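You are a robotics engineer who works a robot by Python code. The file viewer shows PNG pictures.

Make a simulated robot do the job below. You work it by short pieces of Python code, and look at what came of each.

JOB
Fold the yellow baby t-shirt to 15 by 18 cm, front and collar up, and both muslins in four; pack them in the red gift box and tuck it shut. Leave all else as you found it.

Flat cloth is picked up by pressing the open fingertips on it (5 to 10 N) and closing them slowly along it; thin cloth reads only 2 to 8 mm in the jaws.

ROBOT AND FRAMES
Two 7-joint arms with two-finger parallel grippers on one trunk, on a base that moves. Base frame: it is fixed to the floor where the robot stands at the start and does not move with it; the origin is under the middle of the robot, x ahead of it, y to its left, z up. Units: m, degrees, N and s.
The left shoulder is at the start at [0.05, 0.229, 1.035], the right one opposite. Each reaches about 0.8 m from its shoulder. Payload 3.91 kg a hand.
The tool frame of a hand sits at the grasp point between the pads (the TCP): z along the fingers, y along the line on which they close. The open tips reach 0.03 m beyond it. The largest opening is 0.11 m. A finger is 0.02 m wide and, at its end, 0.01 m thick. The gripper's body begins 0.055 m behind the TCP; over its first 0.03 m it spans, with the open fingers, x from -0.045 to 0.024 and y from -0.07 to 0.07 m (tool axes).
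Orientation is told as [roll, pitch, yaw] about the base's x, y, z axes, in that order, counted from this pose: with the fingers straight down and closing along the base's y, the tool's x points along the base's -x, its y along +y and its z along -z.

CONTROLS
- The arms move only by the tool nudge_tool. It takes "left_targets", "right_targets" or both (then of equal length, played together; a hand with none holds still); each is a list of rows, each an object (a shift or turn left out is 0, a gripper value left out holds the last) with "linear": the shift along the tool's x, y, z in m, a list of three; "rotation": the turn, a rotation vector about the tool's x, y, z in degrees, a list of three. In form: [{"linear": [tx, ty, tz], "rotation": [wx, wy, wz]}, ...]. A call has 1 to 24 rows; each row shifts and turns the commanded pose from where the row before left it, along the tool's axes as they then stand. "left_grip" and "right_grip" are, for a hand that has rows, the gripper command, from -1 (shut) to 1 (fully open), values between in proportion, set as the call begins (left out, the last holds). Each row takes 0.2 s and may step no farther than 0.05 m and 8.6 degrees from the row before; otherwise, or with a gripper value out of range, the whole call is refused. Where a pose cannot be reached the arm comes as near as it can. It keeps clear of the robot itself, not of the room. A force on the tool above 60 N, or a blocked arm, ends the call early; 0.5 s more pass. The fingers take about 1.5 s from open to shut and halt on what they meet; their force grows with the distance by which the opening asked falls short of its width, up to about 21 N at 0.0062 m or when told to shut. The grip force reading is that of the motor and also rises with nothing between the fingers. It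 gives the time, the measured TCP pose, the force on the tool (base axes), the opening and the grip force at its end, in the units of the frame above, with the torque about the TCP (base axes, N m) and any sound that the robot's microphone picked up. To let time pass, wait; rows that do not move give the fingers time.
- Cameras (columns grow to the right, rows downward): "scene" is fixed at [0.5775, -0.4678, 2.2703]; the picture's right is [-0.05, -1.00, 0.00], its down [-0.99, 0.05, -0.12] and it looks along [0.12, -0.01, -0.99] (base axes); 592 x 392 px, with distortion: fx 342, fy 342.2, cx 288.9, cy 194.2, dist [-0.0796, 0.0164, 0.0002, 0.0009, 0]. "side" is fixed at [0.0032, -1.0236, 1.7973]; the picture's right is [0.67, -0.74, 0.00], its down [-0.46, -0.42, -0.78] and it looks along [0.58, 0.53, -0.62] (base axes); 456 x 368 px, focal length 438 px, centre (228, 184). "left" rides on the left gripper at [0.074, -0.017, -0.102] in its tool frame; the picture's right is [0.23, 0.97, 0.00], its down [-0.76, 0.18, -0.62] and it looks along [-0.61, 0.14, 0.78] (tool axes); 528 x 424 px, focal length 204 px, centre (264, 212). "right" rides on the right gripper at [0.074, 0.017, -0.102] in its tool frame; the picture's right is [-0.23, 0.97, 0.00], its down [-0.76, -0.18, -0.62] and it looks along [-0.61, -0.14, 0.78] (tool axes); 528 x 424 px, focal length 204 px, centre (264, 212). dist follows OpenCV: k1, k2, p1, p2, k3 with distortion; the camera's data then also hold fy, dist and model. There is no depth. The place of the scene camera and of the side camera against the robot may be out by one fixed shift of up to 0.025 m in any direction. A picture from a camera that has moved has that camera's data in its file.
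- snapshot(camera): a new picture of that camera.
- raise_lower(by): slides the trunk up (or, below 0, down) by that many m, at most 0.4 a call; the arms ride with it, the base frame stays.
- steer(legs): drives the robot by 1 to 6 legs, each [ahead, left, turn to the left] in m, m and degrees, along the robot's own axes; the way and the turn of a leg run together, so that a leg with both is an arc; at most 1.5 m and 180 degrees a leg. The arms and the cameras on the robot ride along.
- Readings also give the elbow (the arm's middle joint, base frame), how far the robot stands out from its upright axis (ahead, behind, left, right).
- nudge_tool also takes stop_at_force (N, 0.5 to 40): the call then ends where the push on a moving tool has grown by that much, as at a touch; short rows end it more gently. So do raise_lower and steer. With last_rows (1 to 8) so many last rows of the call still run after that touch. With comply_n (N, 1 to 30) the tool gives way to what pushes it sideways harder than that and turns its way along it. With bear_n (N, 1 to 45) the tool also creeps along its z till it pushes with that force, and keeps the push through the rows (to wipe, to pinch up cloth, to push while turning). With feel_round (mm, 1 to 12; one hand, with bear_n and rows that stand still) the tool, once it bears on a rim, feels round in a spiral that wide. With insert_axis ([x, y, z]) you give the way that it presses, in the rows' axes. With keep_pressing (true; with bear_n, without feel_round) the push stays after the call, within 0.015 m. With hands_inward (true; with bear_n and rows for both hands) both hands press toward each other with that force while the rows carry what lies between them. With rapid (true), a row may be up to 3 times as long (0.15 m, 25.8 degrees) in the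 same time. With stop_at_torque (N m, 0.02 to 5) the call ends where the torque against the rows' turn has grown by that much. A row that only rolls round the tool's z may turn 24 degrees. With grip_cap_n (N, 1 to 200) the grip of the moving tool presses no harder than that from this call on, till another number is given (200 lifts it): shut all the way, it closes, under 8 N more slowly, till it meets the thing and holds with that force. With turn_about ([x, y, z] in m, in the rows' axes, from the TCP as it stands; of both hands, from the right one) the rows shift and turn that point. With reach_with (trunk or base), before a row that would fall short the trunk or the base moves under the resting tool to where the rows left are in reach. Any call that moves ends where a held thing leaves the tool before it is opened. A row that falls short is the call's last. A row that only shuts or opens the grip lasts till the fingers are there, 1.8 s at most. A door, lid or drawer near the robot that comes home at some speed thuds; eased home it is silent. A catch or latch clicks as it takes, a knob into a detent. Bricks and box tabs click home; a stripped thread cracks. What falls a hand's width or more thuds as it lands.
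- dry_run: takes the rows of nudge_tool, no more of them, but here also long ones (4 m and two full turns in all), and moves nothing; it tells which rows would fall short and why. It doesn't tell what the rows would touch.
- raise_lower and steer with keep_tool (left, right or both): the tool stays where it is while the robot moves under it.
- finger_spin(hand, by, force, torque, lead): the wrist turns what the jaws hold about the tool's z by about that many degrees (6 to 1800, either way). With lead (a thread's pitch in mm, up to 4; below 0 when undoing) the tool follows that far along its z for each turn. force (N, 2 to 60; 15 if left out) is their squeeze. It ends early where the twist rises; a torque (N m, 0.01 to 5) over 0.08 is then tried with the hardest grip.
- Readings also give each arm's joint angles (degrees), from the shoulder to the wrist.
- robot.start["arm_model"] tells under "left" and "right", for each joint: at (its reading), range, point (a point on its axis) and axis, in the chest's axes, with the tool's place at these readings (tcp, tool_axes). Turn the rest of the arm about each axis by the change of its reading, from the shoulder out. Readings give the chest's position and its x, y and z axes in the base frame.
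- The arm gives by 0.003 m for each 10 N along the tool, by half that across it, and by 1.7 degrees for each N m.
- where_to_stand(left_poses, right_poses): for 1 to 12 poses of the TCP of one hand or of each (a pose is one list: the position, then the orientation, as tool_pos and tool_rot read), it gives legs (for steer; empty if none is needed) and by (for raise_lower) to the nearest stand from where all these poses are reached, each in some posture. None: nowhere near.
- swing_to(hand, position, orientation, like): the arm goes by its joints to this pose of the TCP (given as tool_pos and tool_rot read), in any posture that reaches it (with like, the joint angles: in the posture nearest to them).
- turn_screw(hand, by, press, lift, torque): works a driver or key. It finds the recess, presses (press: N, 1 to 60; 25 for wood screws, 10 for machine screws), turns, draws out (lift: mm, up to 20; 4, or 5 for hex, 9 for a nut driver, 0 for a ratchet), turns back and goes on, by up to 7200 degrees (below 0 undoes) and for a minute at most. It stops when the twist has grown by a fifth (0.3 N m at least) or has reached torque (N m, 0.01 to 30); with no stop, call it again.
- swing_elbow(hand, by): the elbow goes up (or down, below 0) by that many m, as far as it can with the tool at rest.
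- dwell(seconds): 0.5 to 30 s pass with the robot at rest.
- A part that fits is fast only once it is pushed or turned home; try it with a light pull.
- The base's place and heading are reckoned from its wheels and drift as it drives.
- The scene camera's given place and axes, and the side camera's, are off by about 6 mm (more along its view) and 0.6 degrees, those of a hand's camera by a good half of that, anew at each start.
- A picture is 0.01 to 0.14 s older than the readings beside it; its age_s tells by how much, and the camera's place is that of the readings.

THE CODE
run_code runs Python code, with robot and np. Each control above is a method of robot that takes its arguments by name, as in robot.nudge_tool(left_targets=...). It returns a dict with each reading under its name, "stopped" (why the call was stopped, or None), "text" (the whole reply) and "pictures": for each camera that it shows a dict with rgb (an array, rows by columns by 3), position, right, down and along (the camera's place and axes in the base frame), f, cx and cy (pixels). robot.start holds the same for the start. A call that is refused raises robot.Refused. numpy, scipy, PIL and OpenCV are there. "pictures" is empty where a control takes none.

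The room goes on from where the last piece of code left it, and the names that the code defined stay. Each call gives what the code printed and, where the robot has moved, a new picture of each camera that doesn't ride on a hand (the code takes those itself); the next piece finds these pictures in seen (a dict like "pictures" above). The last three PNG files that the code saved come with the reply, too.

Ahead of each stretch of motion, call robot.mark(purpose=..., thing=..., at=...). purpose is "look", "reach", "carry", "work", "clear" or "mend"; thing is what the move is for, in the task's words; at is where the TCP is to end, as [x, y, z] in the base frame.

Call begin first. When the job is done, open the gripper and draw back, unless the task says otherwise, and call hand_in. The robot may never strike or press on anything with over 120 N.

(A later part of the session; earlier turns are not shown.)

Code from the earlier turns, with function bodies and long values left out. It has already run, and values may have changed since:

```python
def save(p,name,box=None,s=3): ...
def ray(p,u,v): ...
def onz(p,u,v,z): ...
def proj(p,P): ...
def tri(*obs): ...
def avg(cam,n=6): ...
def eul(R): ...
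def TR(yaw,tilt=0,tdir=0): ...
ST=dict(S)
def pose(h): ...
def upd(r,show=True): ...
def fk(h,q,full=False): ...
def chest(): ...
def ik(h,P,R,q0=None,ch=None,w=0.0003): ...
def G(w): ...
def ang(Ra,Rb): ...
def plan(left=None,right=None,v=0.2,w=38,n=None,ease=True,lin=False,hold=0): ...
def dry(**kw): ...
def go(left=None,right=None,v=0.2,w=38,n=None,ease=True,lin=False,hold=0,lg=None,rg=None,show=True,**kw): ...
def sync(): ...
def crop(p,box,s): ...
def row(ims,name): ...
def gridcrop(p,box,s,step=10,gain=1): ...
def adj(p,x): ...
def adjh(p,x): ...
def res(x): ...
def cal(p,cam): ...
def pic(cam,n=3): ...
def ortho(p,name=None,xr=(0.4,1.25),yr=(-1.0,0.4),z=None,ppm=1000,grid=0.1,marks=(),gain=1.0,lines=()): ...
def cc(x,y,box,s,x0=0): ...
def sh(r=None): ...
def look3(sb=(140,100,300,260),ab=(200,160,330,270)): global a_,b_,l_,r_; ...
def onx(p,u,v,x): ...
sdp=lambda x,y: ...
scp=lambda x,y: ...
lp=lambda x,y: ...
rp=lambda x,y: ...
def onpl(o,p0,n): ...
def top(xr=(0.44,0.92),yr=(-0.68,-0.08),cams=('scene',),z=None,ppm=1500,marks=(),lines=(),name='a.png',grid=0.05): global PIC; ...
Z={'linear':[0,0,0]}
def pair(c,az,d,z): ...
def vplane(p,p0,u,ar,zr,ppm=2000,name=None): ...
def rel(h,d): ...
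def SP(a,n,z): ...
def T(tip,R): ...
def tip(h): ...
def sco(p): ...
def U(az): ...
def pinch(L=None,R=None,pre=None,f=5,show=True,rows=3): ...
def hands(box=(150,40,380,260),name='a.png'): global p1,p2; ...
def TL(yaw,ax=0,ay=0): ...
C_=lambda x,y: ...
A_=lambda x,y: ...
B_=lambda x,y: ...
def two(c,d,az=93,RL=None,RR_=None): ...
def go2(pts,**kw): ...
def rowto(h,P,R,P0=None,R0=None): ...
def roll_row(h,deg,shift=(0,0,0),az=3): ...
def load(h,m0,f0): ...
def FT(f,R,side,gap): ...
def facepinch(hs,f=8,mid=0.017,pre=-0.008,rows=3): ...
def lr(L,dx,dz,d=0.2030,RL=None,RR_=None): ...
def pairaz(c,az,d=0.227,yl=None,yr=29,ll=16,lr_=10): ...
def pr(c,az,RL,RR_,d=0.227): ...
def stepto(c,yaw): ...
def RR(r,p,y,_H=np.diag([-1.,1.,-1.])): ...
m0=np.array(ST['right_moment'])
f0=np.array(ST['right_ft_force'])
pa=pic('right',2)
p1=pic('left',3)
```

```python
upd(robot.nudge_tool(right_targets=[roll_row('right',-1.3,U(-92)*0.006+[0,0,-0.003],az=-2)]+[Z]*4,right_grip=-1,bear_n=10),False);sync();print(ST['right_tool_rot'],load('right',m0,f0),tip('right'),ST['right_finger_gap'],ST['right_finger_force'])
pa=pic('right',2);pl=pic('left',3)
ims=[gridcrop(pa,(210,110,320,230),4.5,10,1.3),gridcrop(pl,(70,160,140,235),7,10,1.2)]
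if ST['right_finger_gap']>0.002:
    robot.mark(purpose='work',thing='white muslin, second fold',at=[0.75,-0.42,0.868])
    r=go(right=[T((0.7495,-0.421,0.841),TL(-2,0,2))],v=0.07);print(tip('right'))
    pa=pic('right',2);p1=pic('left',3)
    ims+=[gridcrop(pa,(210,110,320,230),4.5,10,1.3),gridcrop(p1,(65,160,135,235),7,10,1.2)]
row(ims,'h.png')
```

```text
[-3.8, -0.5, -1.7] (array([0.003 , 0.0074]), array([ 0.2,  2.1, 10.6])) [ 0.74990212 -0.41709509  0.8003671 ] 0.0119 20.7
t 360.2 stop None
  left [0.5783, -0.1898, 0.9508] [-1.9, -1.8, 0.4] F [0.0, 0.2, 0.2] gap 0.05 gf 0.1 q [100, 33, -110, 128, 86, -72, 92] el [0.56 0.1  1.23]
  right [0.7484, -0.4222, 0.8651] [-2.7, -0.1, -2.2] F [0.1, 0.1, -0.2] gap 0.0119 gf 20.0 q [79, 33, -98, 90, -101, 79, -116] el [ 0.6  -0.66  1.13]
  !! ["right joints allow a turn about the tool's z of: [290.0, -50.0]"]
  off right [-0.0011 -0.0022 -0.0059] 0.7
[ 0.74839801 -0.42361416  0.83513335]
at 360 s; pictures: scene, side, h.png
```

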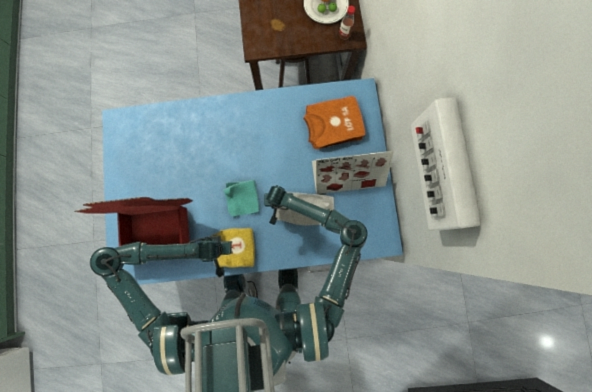

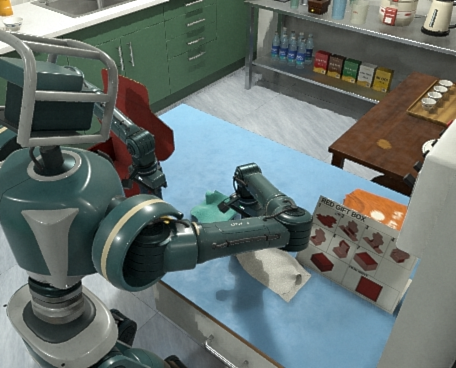

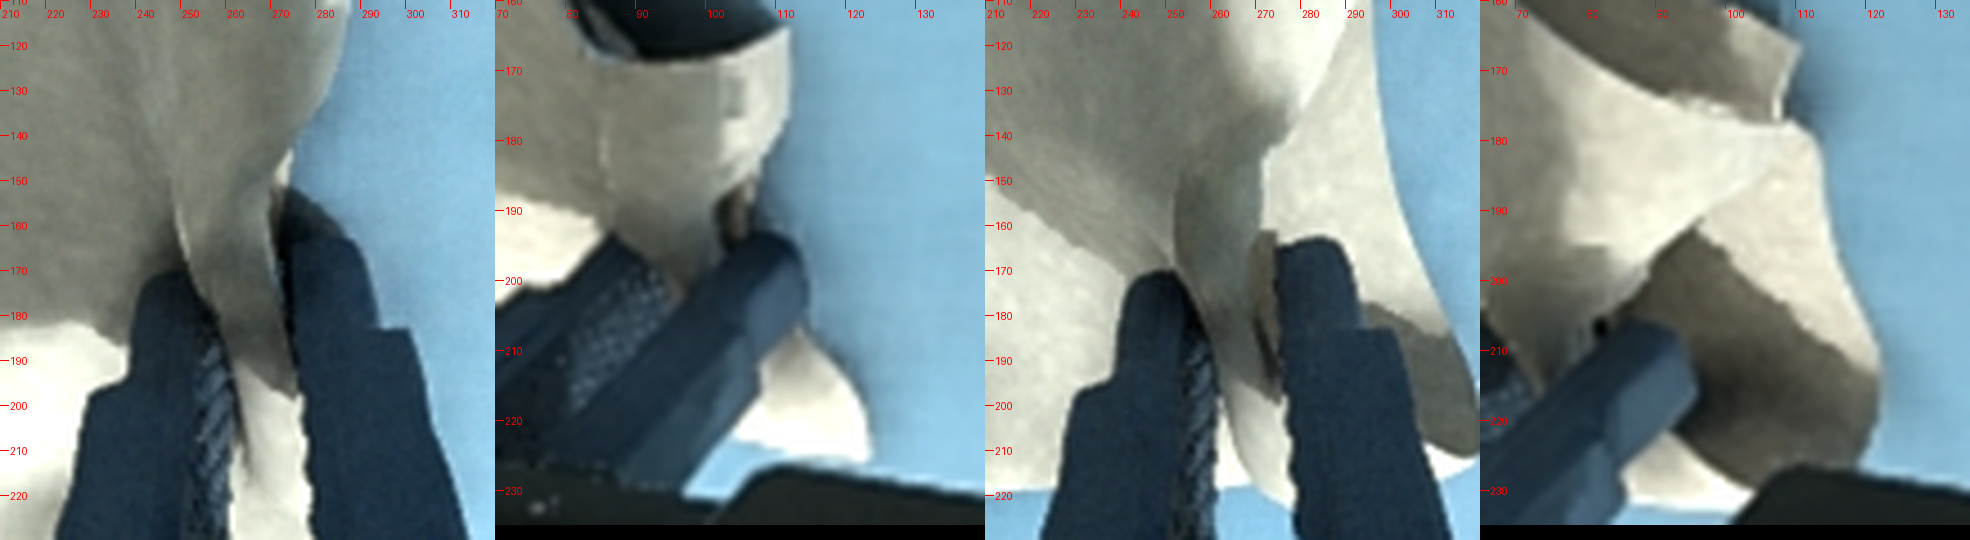

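```python
top((0.62,0.86),(-0.52,-0.32),('right','left'),z=0.802,ppm=3600,name='t.png',grid=0.02)
row([gridcrop(PIC['right'],(190,40,350,240),5,10,1.2),gridcrop(pic('side',6),(210,215,320,310),8,10,1.1)],'h.png')
```

```text
at 360 s; pictures: t.png, h.png
```

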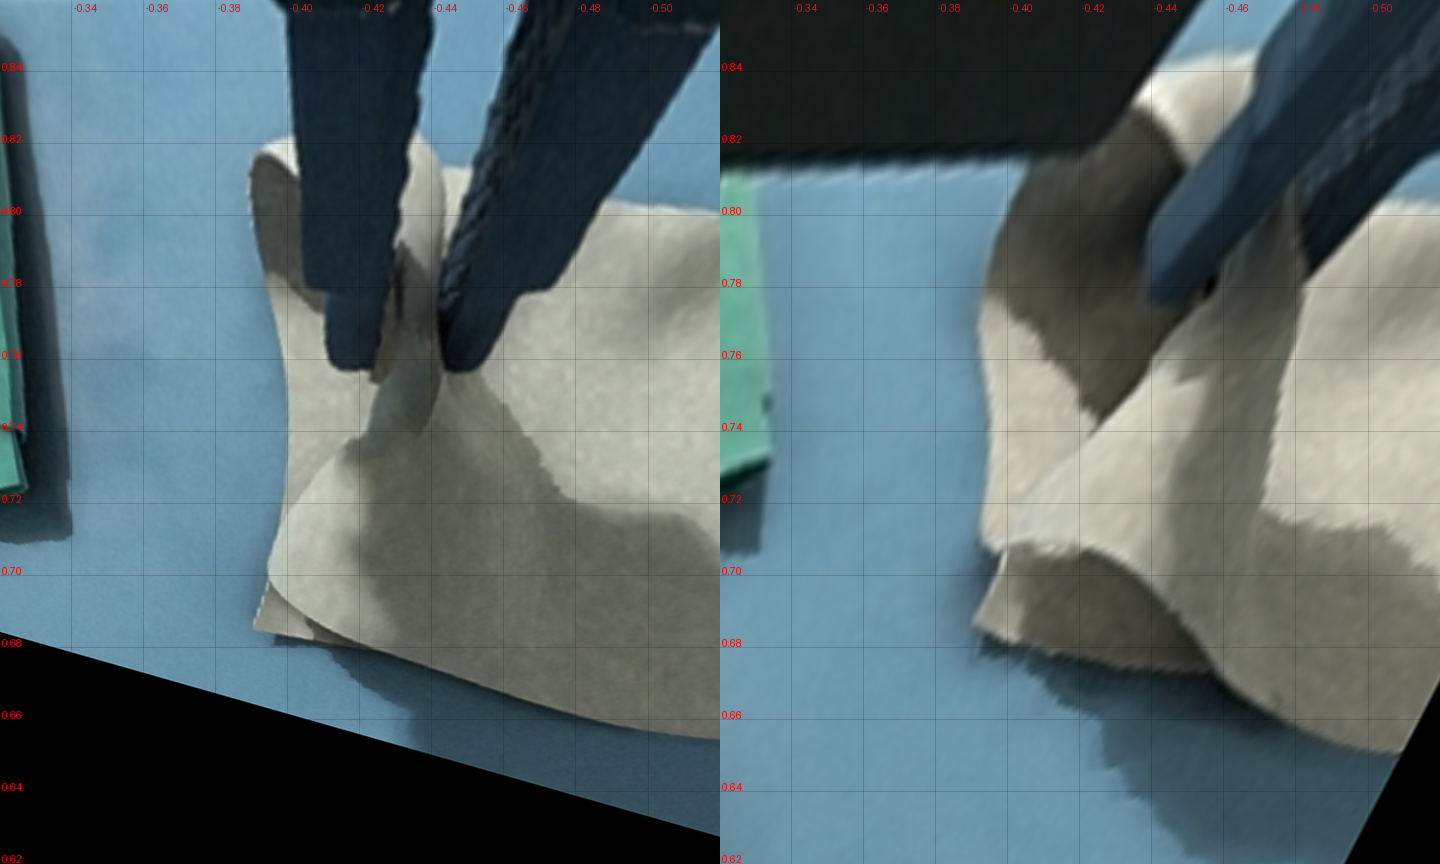

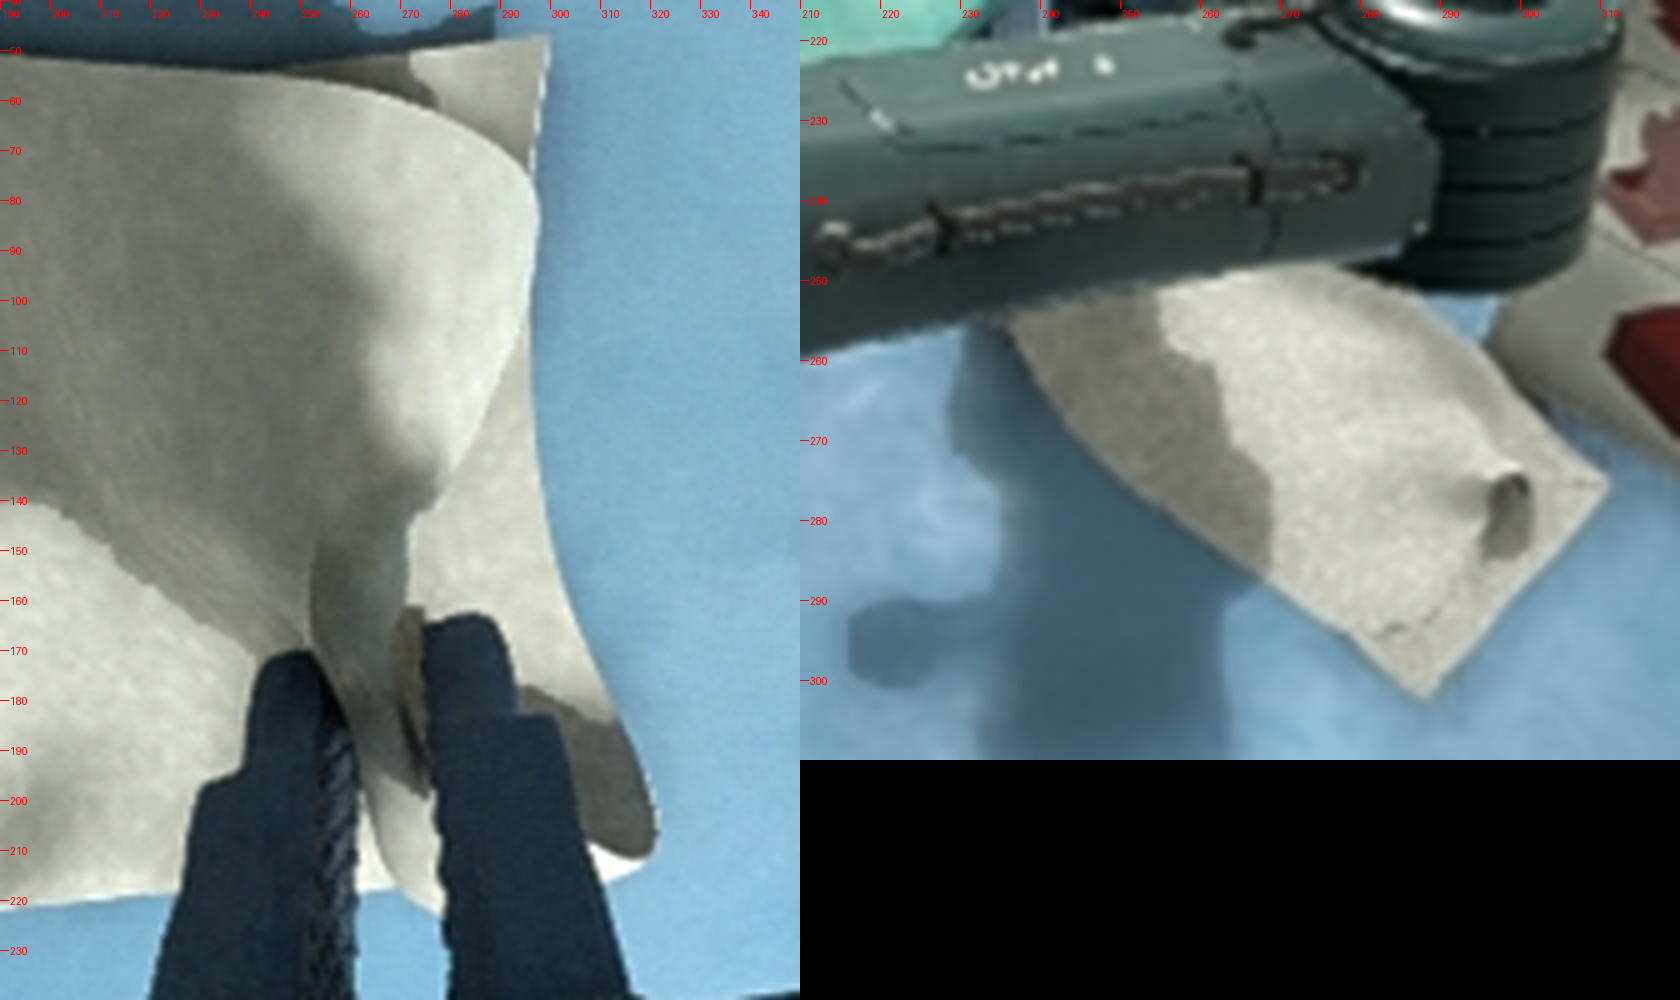

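```python
robot.mark(purpose='mend',thing='white muslin, gripping both layers',at=[0.75,-0.408,0.83])
go(right=[T((0.7495,-0.419,0.813),TL(-2,0,2.0))],v=0.07,show=False)
go(right=[T((0.7495,-0.408,0.8095),TL(-2,0,2.0))],n=2,hold=1,rg=0.033,show=False)
m0=np.array(ST['right_moment']);f0=np.array(ST['right_ft_force']);pa=pic('right',3);p1=pic('left',3);print(tip('right'),ST['right_tool_rot'],ST['right_finger_gap'])
row([gridcrop(pa,(190,90,350,240),5.8,10,1.2),gridcrop(p1,(70,145,160,235),9.6,10,1.2)],'h.png')
```

```text
[ 0.74995818 -0.40818172  0.81001393] [-1.7, 0.4, -2.1] 0.0328
at 362 s; pictures: scene, side, h.png
```

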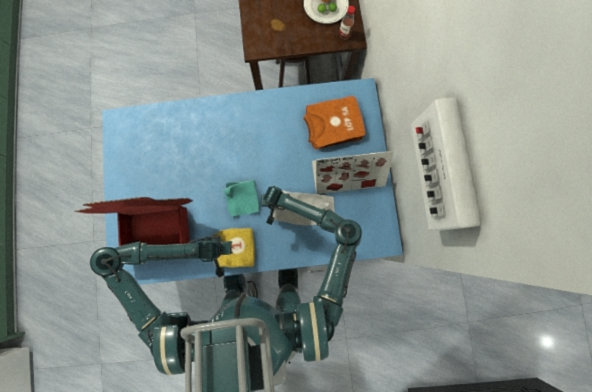

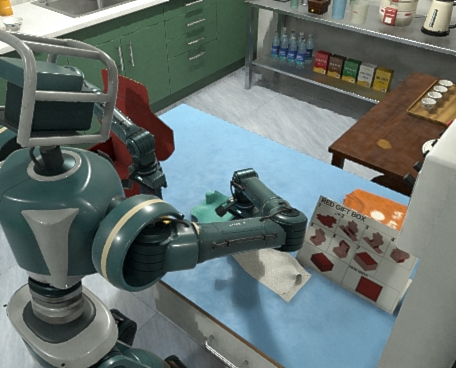

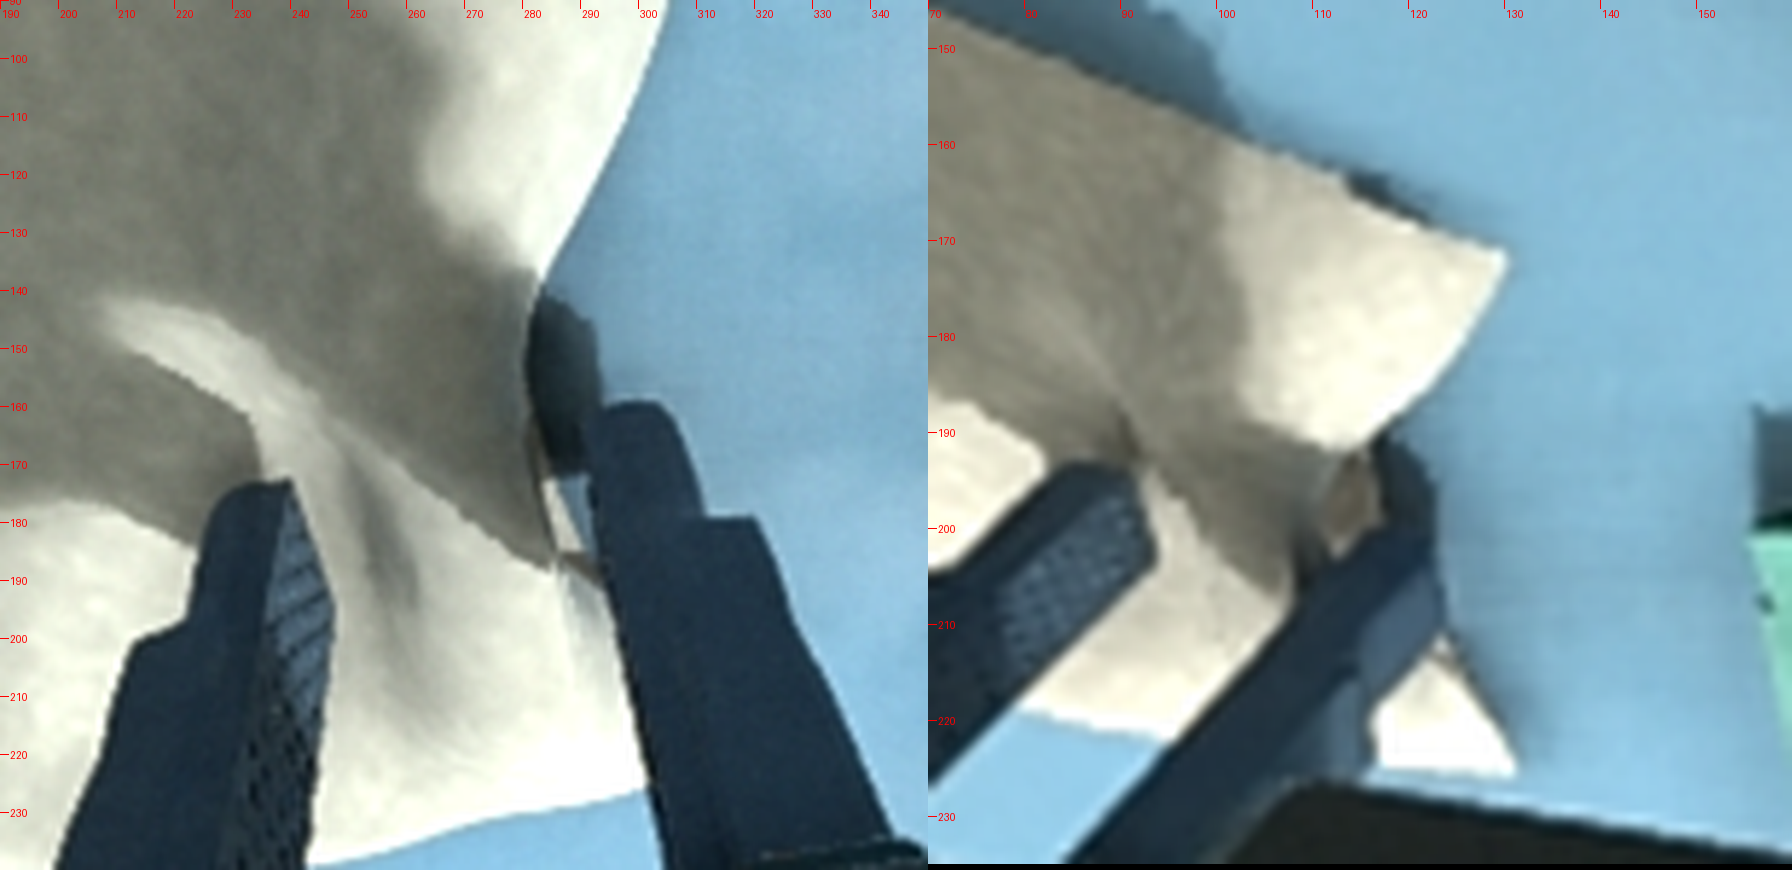

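```python
go(right=[T((0.7495,-0.4095,0.806),TL(-2,0,3.0))],n=1,show=False)
upd(robot.nudge_tool(right_targets=[rel('right',[0,0,-0.005])]+[Z]*2,bear_n=10),False);sync();print(ST['right_tool_rot'],load('right',m0,f0),tip('right'))
pa=pic('right',2);p1=pic('left',3)
row([gridcrop(pa,(210,110,330,230),7.5,10,1.4),gridcrop(p1,(70,160,140,230),12.8,10,1.2)],'h.png')
```

```text
[-2.6, -0.4, -1.7] (array([-0.009 ,  0.0179]), array([-2.5, -2.5, 14.2])) [ 0.74916876 -0.4096665   0.79993161]
at 364 s; pictures: scene, side, h.png
```

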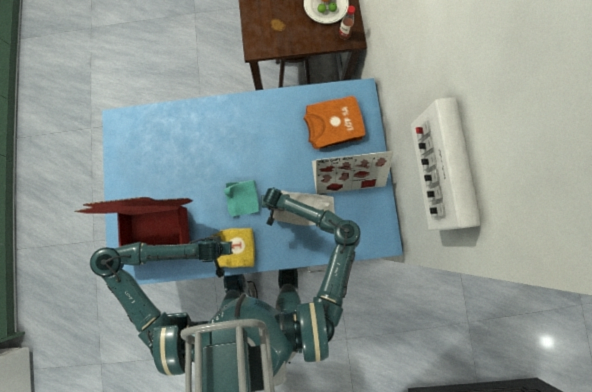

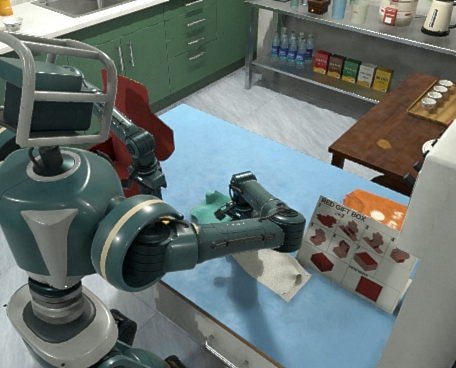

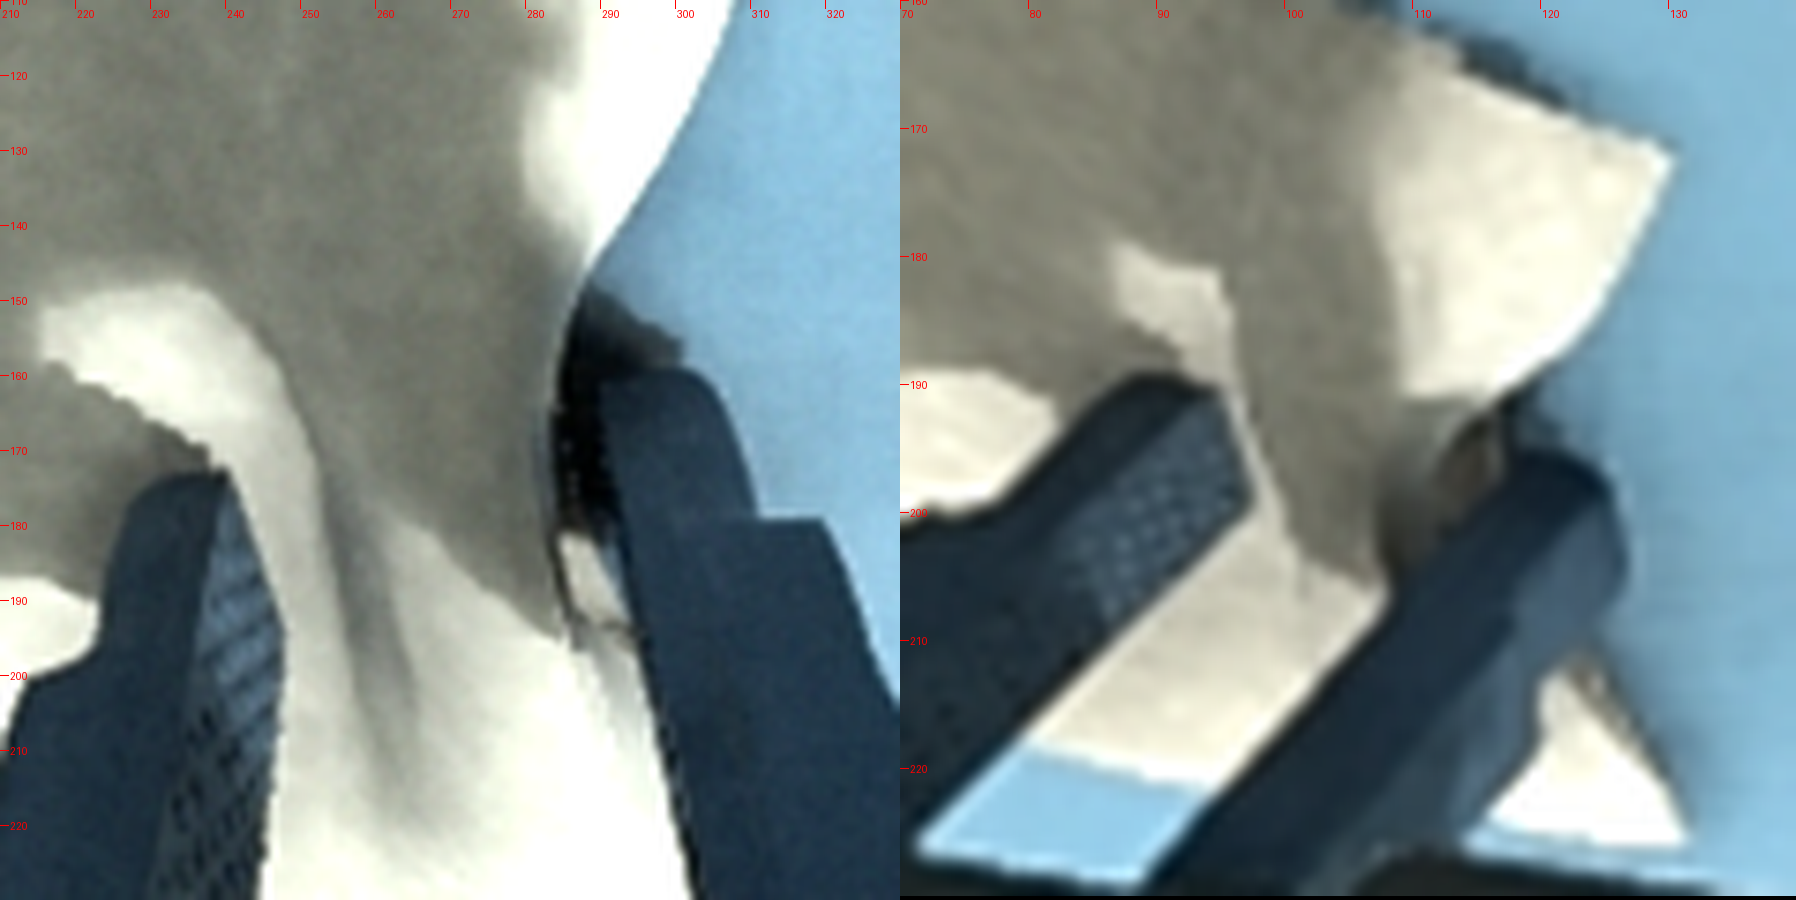

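```python
robot.mark(purpose='mend',thing='white muslin, gripping both layers at its other end',at=[0.706,-0.63,0.875])
a=dict(right=[T((0.748,-0.412,0.83),TL(-2,0,2)),T((0.735,-0.48,0.858),TL(-2,0,1)),T((0.712,-0.59,0.86),TL(-2,0,-1)),T((0.706,-0.628,0.85),TL(-2,0,-1.5))])
d=dry(**a)
if 'every row' in d['text']:
    r=go(**a,v=0.13,rg=0.042)
    top((0.62,0.84),(-0.70,-0.34),('right','scene'),z=0.803,ppm=2600,name='t.png',grid=0.02)
    p2=PIC['right']
    row([gridcrop(p2,(180,70,350,240),5.6,10,1.2),gridcrop(pic('side',6),(210,215,320,310),8,10,1.1)],'h.png')
```

```text
dry 8 rows: every row is in reach
t 366.3 stop None
  left [0.5783, -0.1898, 0.9507] [-1.9, -1.8, 0.4] F [0.0, 0.2, 0.1] gap 0.05 gf 0.1 q [100, 33, -110, 128, 86, -72, 92] el [0.56 0.1  1.23]
  right [0.706, -0.6287, 0.8758] [1.3, 0.3, -2.0] F [0.2, 0.1, -0.2] gap 0.0421 gf 0.1 q [77, 68, -96, 101, -97, 73, -140] el [ 0.47 -0.79  1.15]
  !! ["right joints allow a turn about the tool's z of: [310.0, -30.0]"]
  off right [ 0.      0.0001 -0.0042] 0.3
at 366 s; pictures: scene, side, t.png, h.png
```

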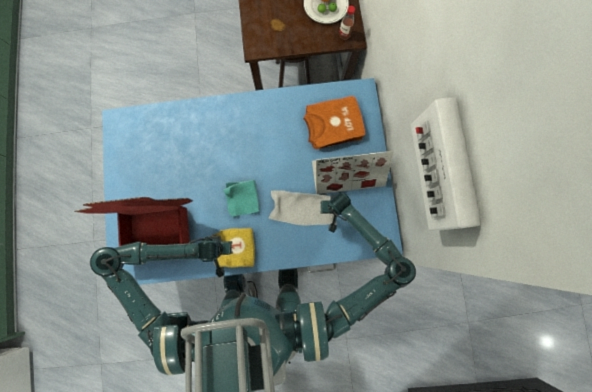

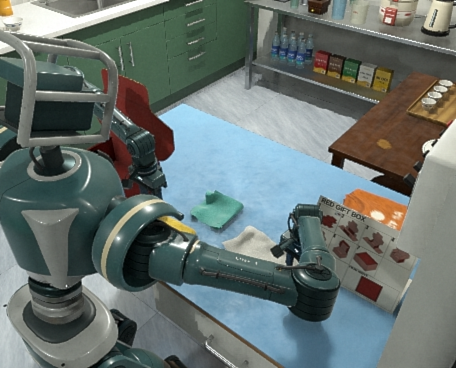

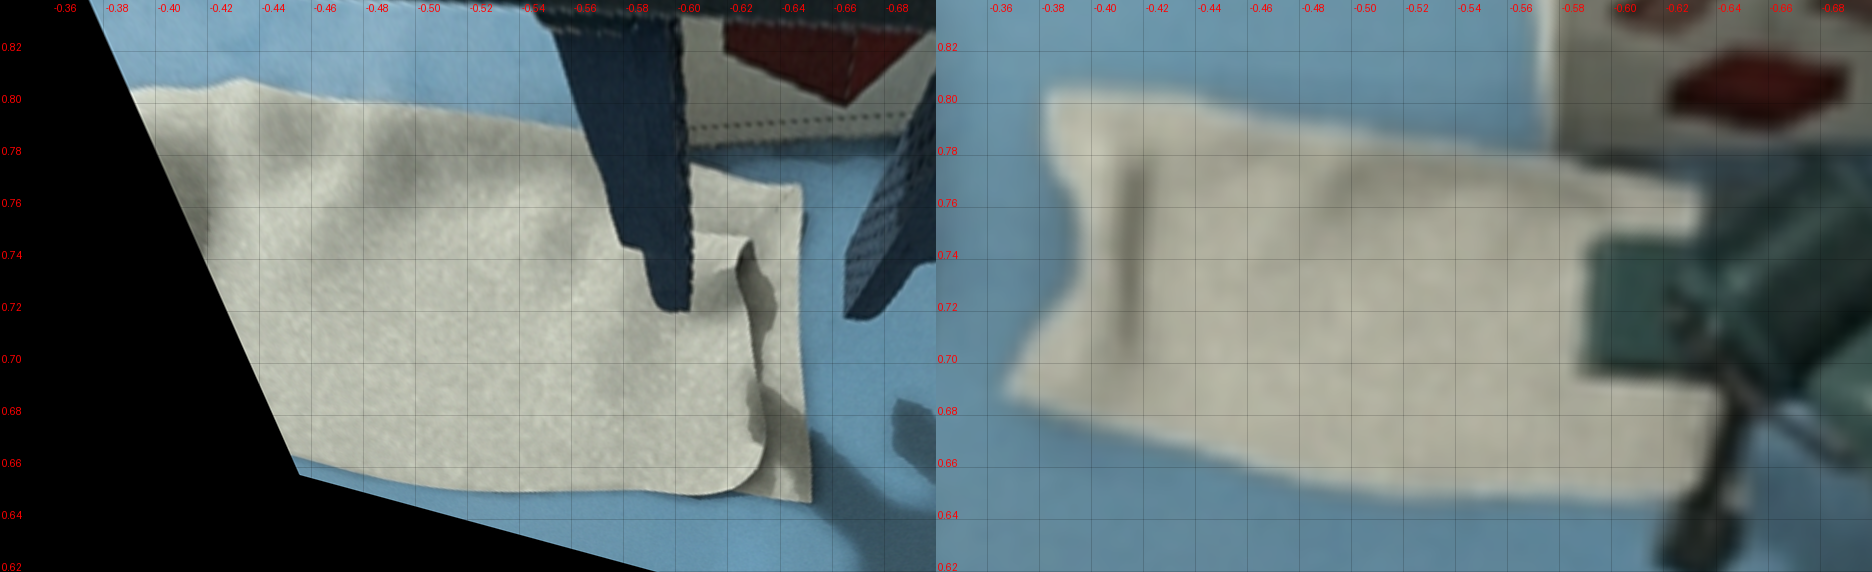

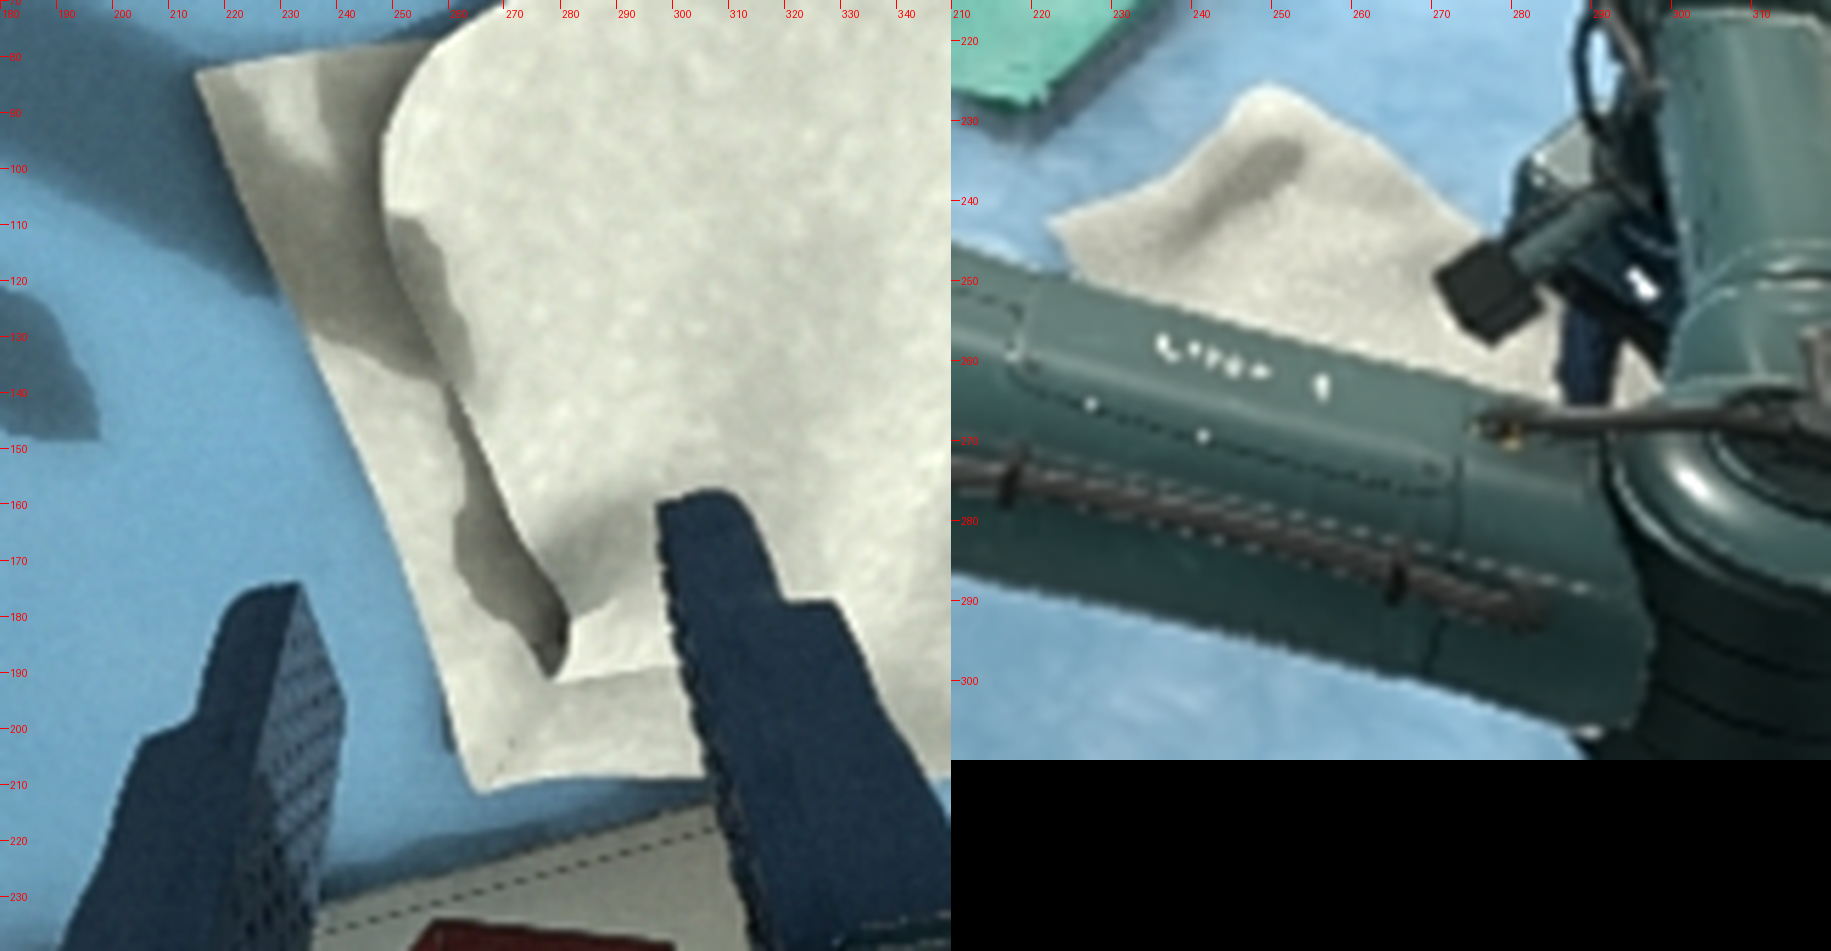

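```python
sync()
go(right=[T((0.701,-0.6255,0.8075),TL(2,0,-1.3))],v=0.08,rg=0.039,show=False)
m0=np.array(ST['right_moment']);f0=np.array(ST['right_ft_force']);pa=pic('right',2)
upd(robot.nudge_tool(right_targets=[rel('right',[0,0,-0.0055])]+[Z]*2,bear_n=10),False);sync();print(ST['right_tool_rot'],load('right',m0,f0),tip('right'),ST['right_finger_gap'])
pb=pic('right',2)
row([gridcrop(pa,(190,90,350,240),5.8,10,1.2),gridcrop(pb,(190,90,350,240),5.8,10,1.2)],'h.png')
```

```text
[1.0, -0.3, 1.7] (array([-0.0061, -0.0173]), array([-2.2,  0.6, 14.2])) [ 0.70164145 -0.624972    0.80060498] 0.0392
at 368 s; pictures: scene, side, h.png
```

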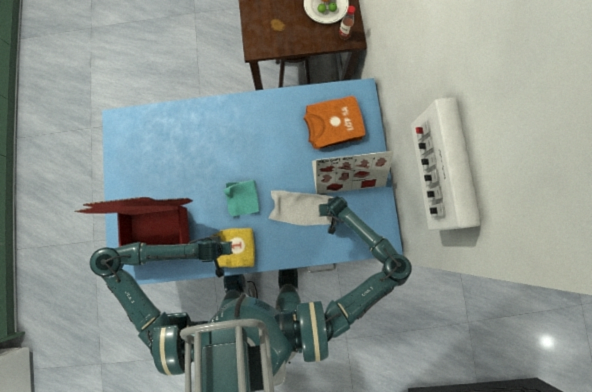

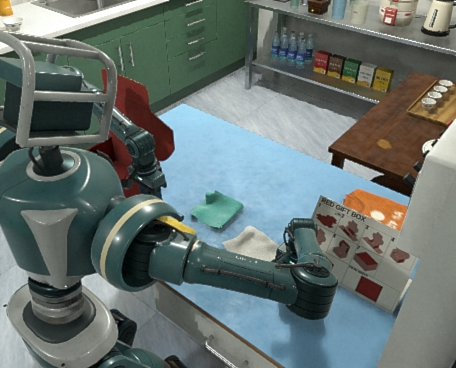

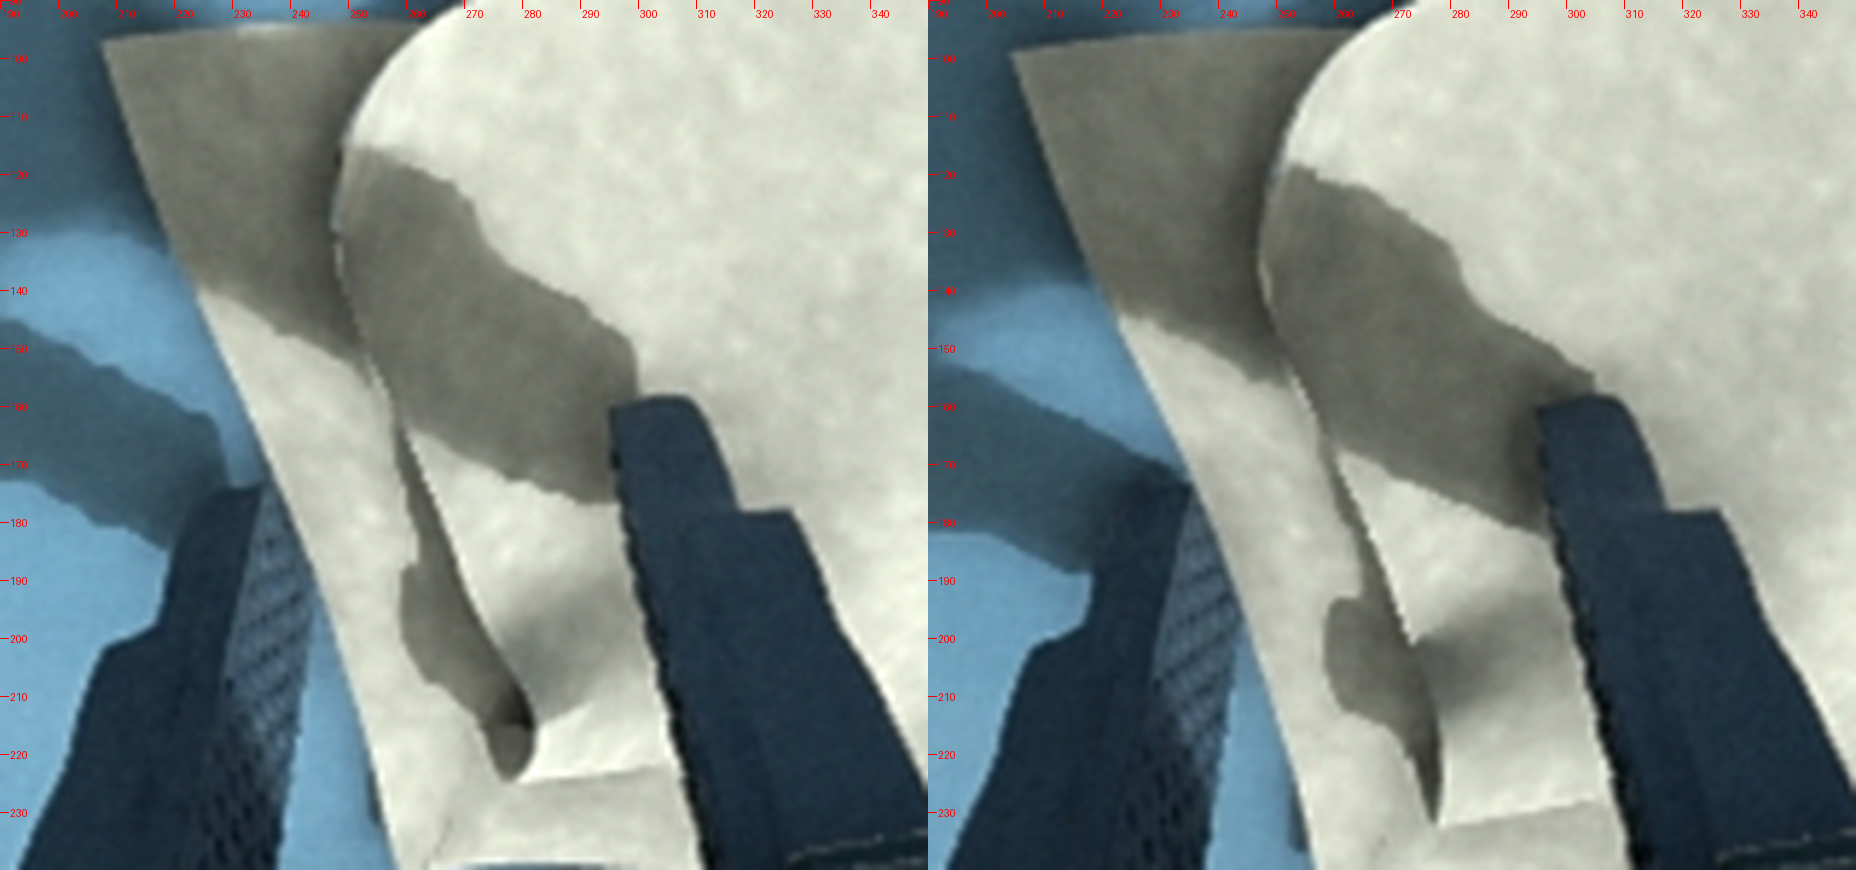

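```python
upd(robot.nudge_tool(right_targets=[roll_row('right',1.0,U(92)*0.006+[0,0,-0.003],az=2),Z,Z],right_grip=G(0.023),bear_n=10),False);sync();print(ST['right_tool_rot'],load('right',m0,f0),tip('right'),ST['right_finger_gap'])
pa=pic('right',2)
row([gridcrop(pa,(190,90,350,240),5.8,10,1.2)],'h.png')
```

```text
[1.8, -0.5, 2.0] (array([-0.006 , -0.0093]), array([ 1. ,  0.9, 10.4])) [ 0.70262862 -0.61884912  0.80071594] 0.0227
at 370 s; pictures: scene, side, h.png
```

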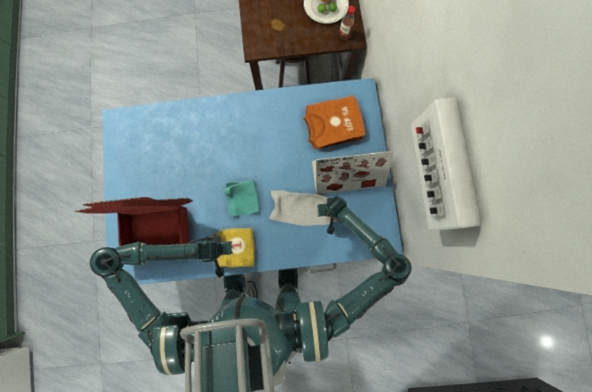

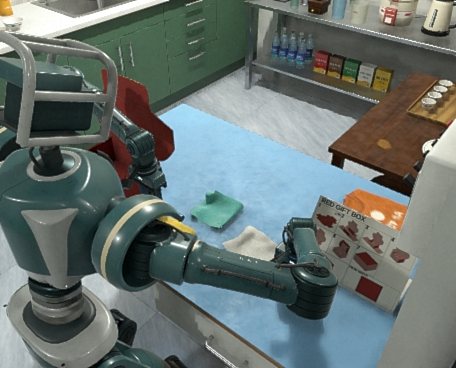

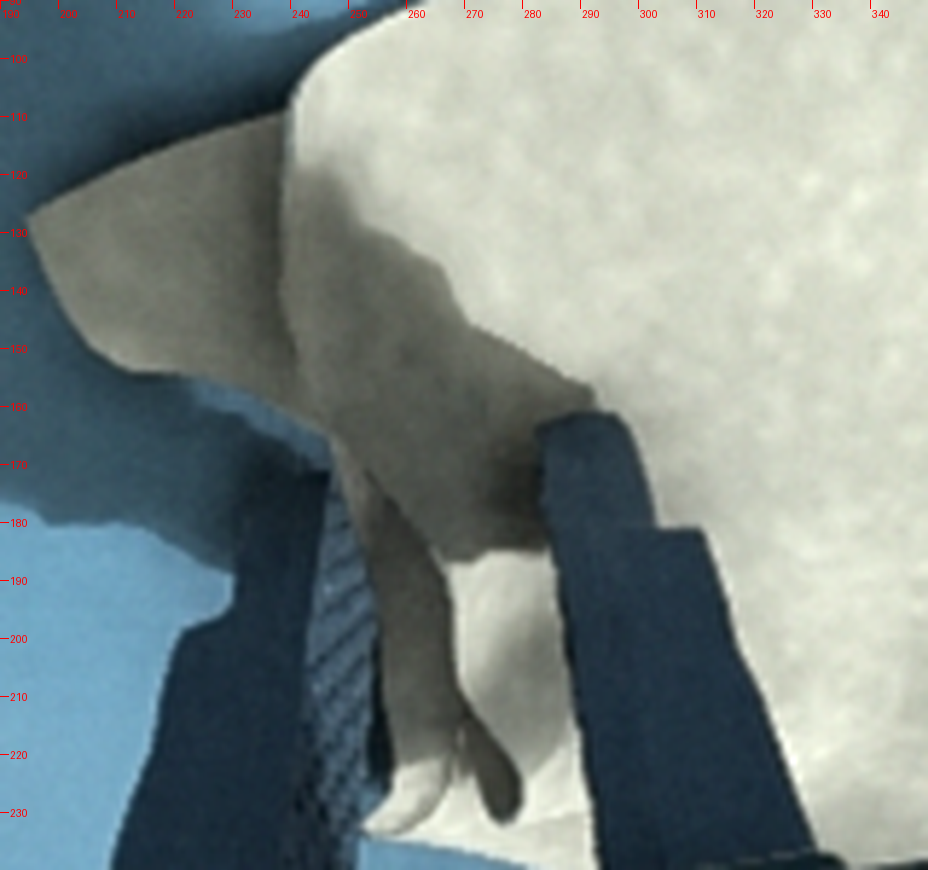

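```python
upd(robot.nudge_tool(right_targets=[roll_row('right',1.4,U(92)*0.007+[0,0,-0.003],az=2)]+[Z]*4,right_grip=-1,bear_n=10),False);sync();print(ST['right_tool_rot'],load('right',m0,f0),tip('right'),ST['right_finger_gap'],ST['right_finger_force'])
pa=pic('right',2)
ims=[gridcrop(pa,(180,80,340,250),5.4,10,1.3)]
if ST['right_finger_gap']>0.0025:
    robot.mark(purpose='work',thing='white muslin, second fold',at=[0.703,-0.605,0.868])
    r=go(right=[T((0.7035,-0.606,0.842),TL(2,0,-1.5))],v=0.07);print(tip('right'))
    pb=pic('right',2)
    ims+=[gridcrop(pb,(180,80,340,250),5.4,10,1.3)]
row(ims,'h.png')
```

```text
[3.5, -0.4, 1.9] (array([-0.0053, -0.005 ]), array([-0.4, -0.5, 11.2])) [ 0.70154821 -0.61206262  0.80075669] 0.0054 4.6
t 372.1 stop None
  left [0.5783, -0.1898, 0.9508] [-1.9, -1.8, 0.4] F [-0.1, 0.1, 0.1] gap 0.05 gf 0.1 q [100, 34, -110, 128, 86, -72, 92] el [0.56 0.1  1.23]
  right [0.7027, -0.6071, 0.8668] [1.6, 0.0, 1.9] F [0.2, 0.2, -0.2] gap 0.0022 gf 21.2 q [77, 66, -97, 103, -98, 72, -140] el [ 0.48 -0.79  1.15]
  !! ["right joints allow a turn about the tool's z of: [310.0, -30.0]"]
  off right [-0.0008 -0.0003 -0.0052] 0.2
[ 0.70267223 -0.60626281  0.8368117 ]
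at 372 s; pictures: scene, side, h.png
```

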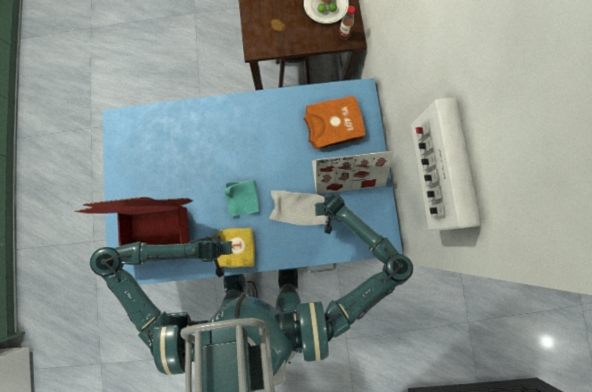

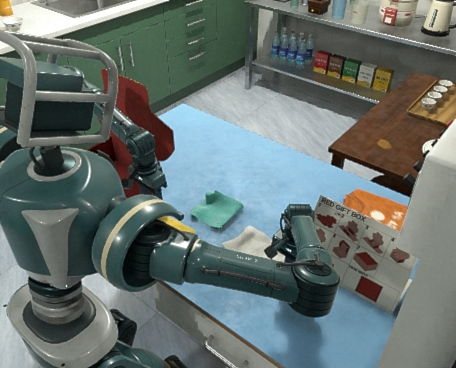

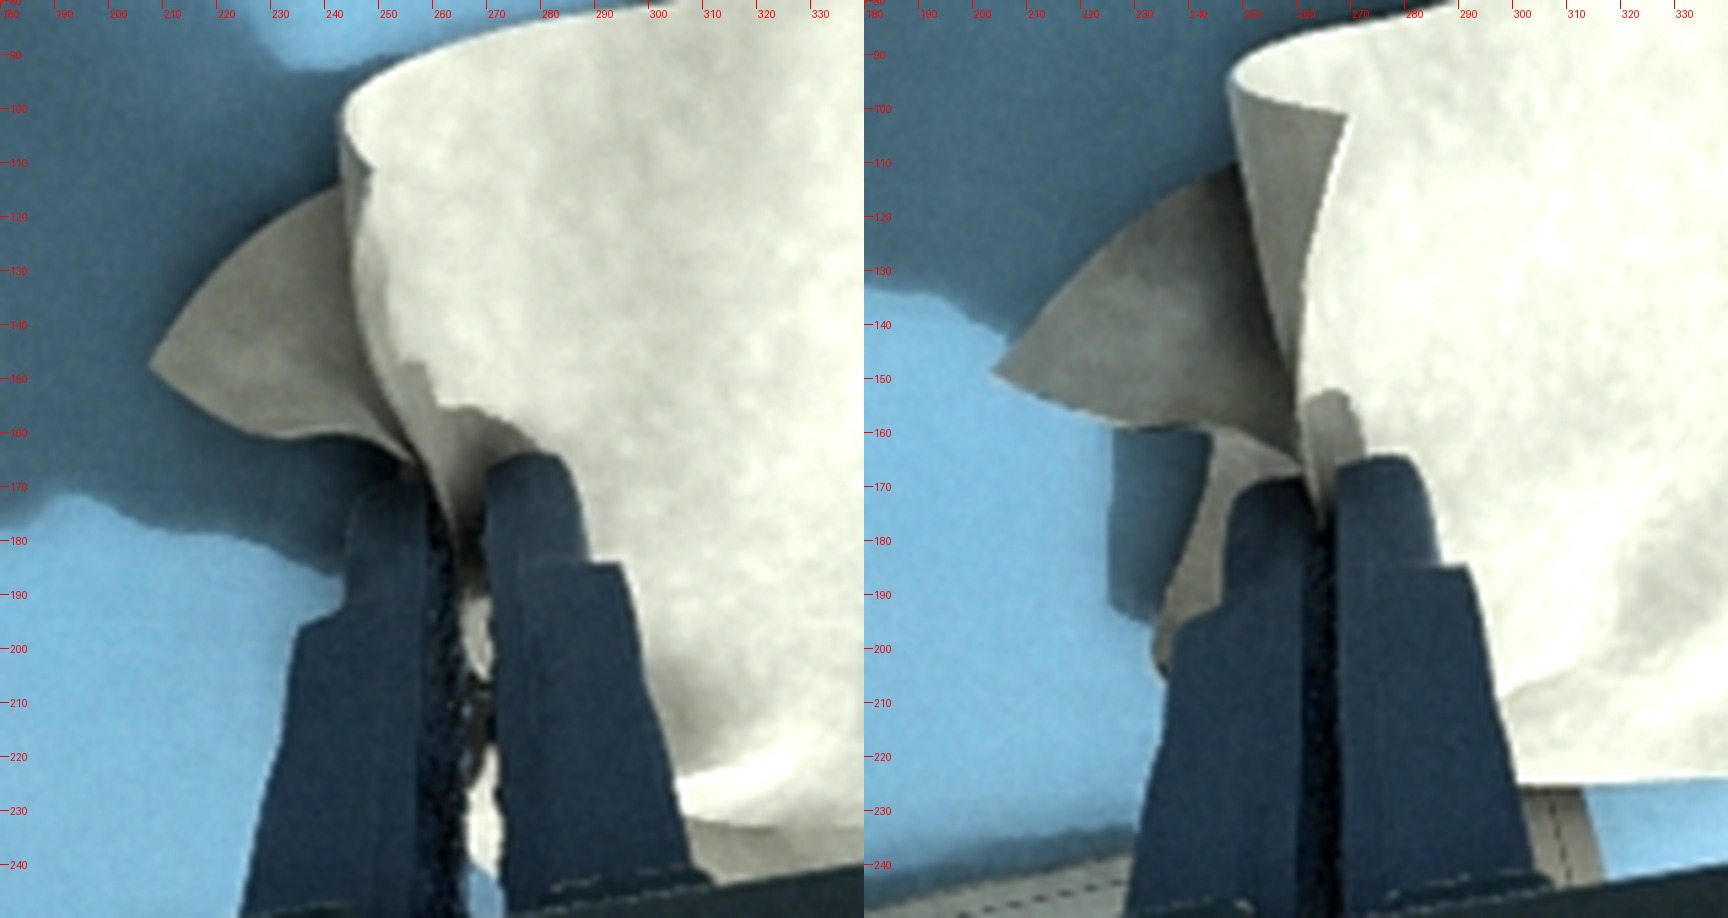

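```python
p1=pic('left',4);uv=proj(p1,[tip('right')]);print(uv)
top((0.60,0.84),(-0.70,-0.34),('right','scene'),z=0.803,ppm=2600,name='t.png',grid=0.02)
row([gridcrop(p1,(0,130,130,240),7,10,1.2),gridcrop(PIC['right'],(150,20,420,260),3.4,20,1.15)],'h.png')
```

```text
[[-95.46744236 149.64288368]]
at 372 s; pictures: t.png, h.png
```

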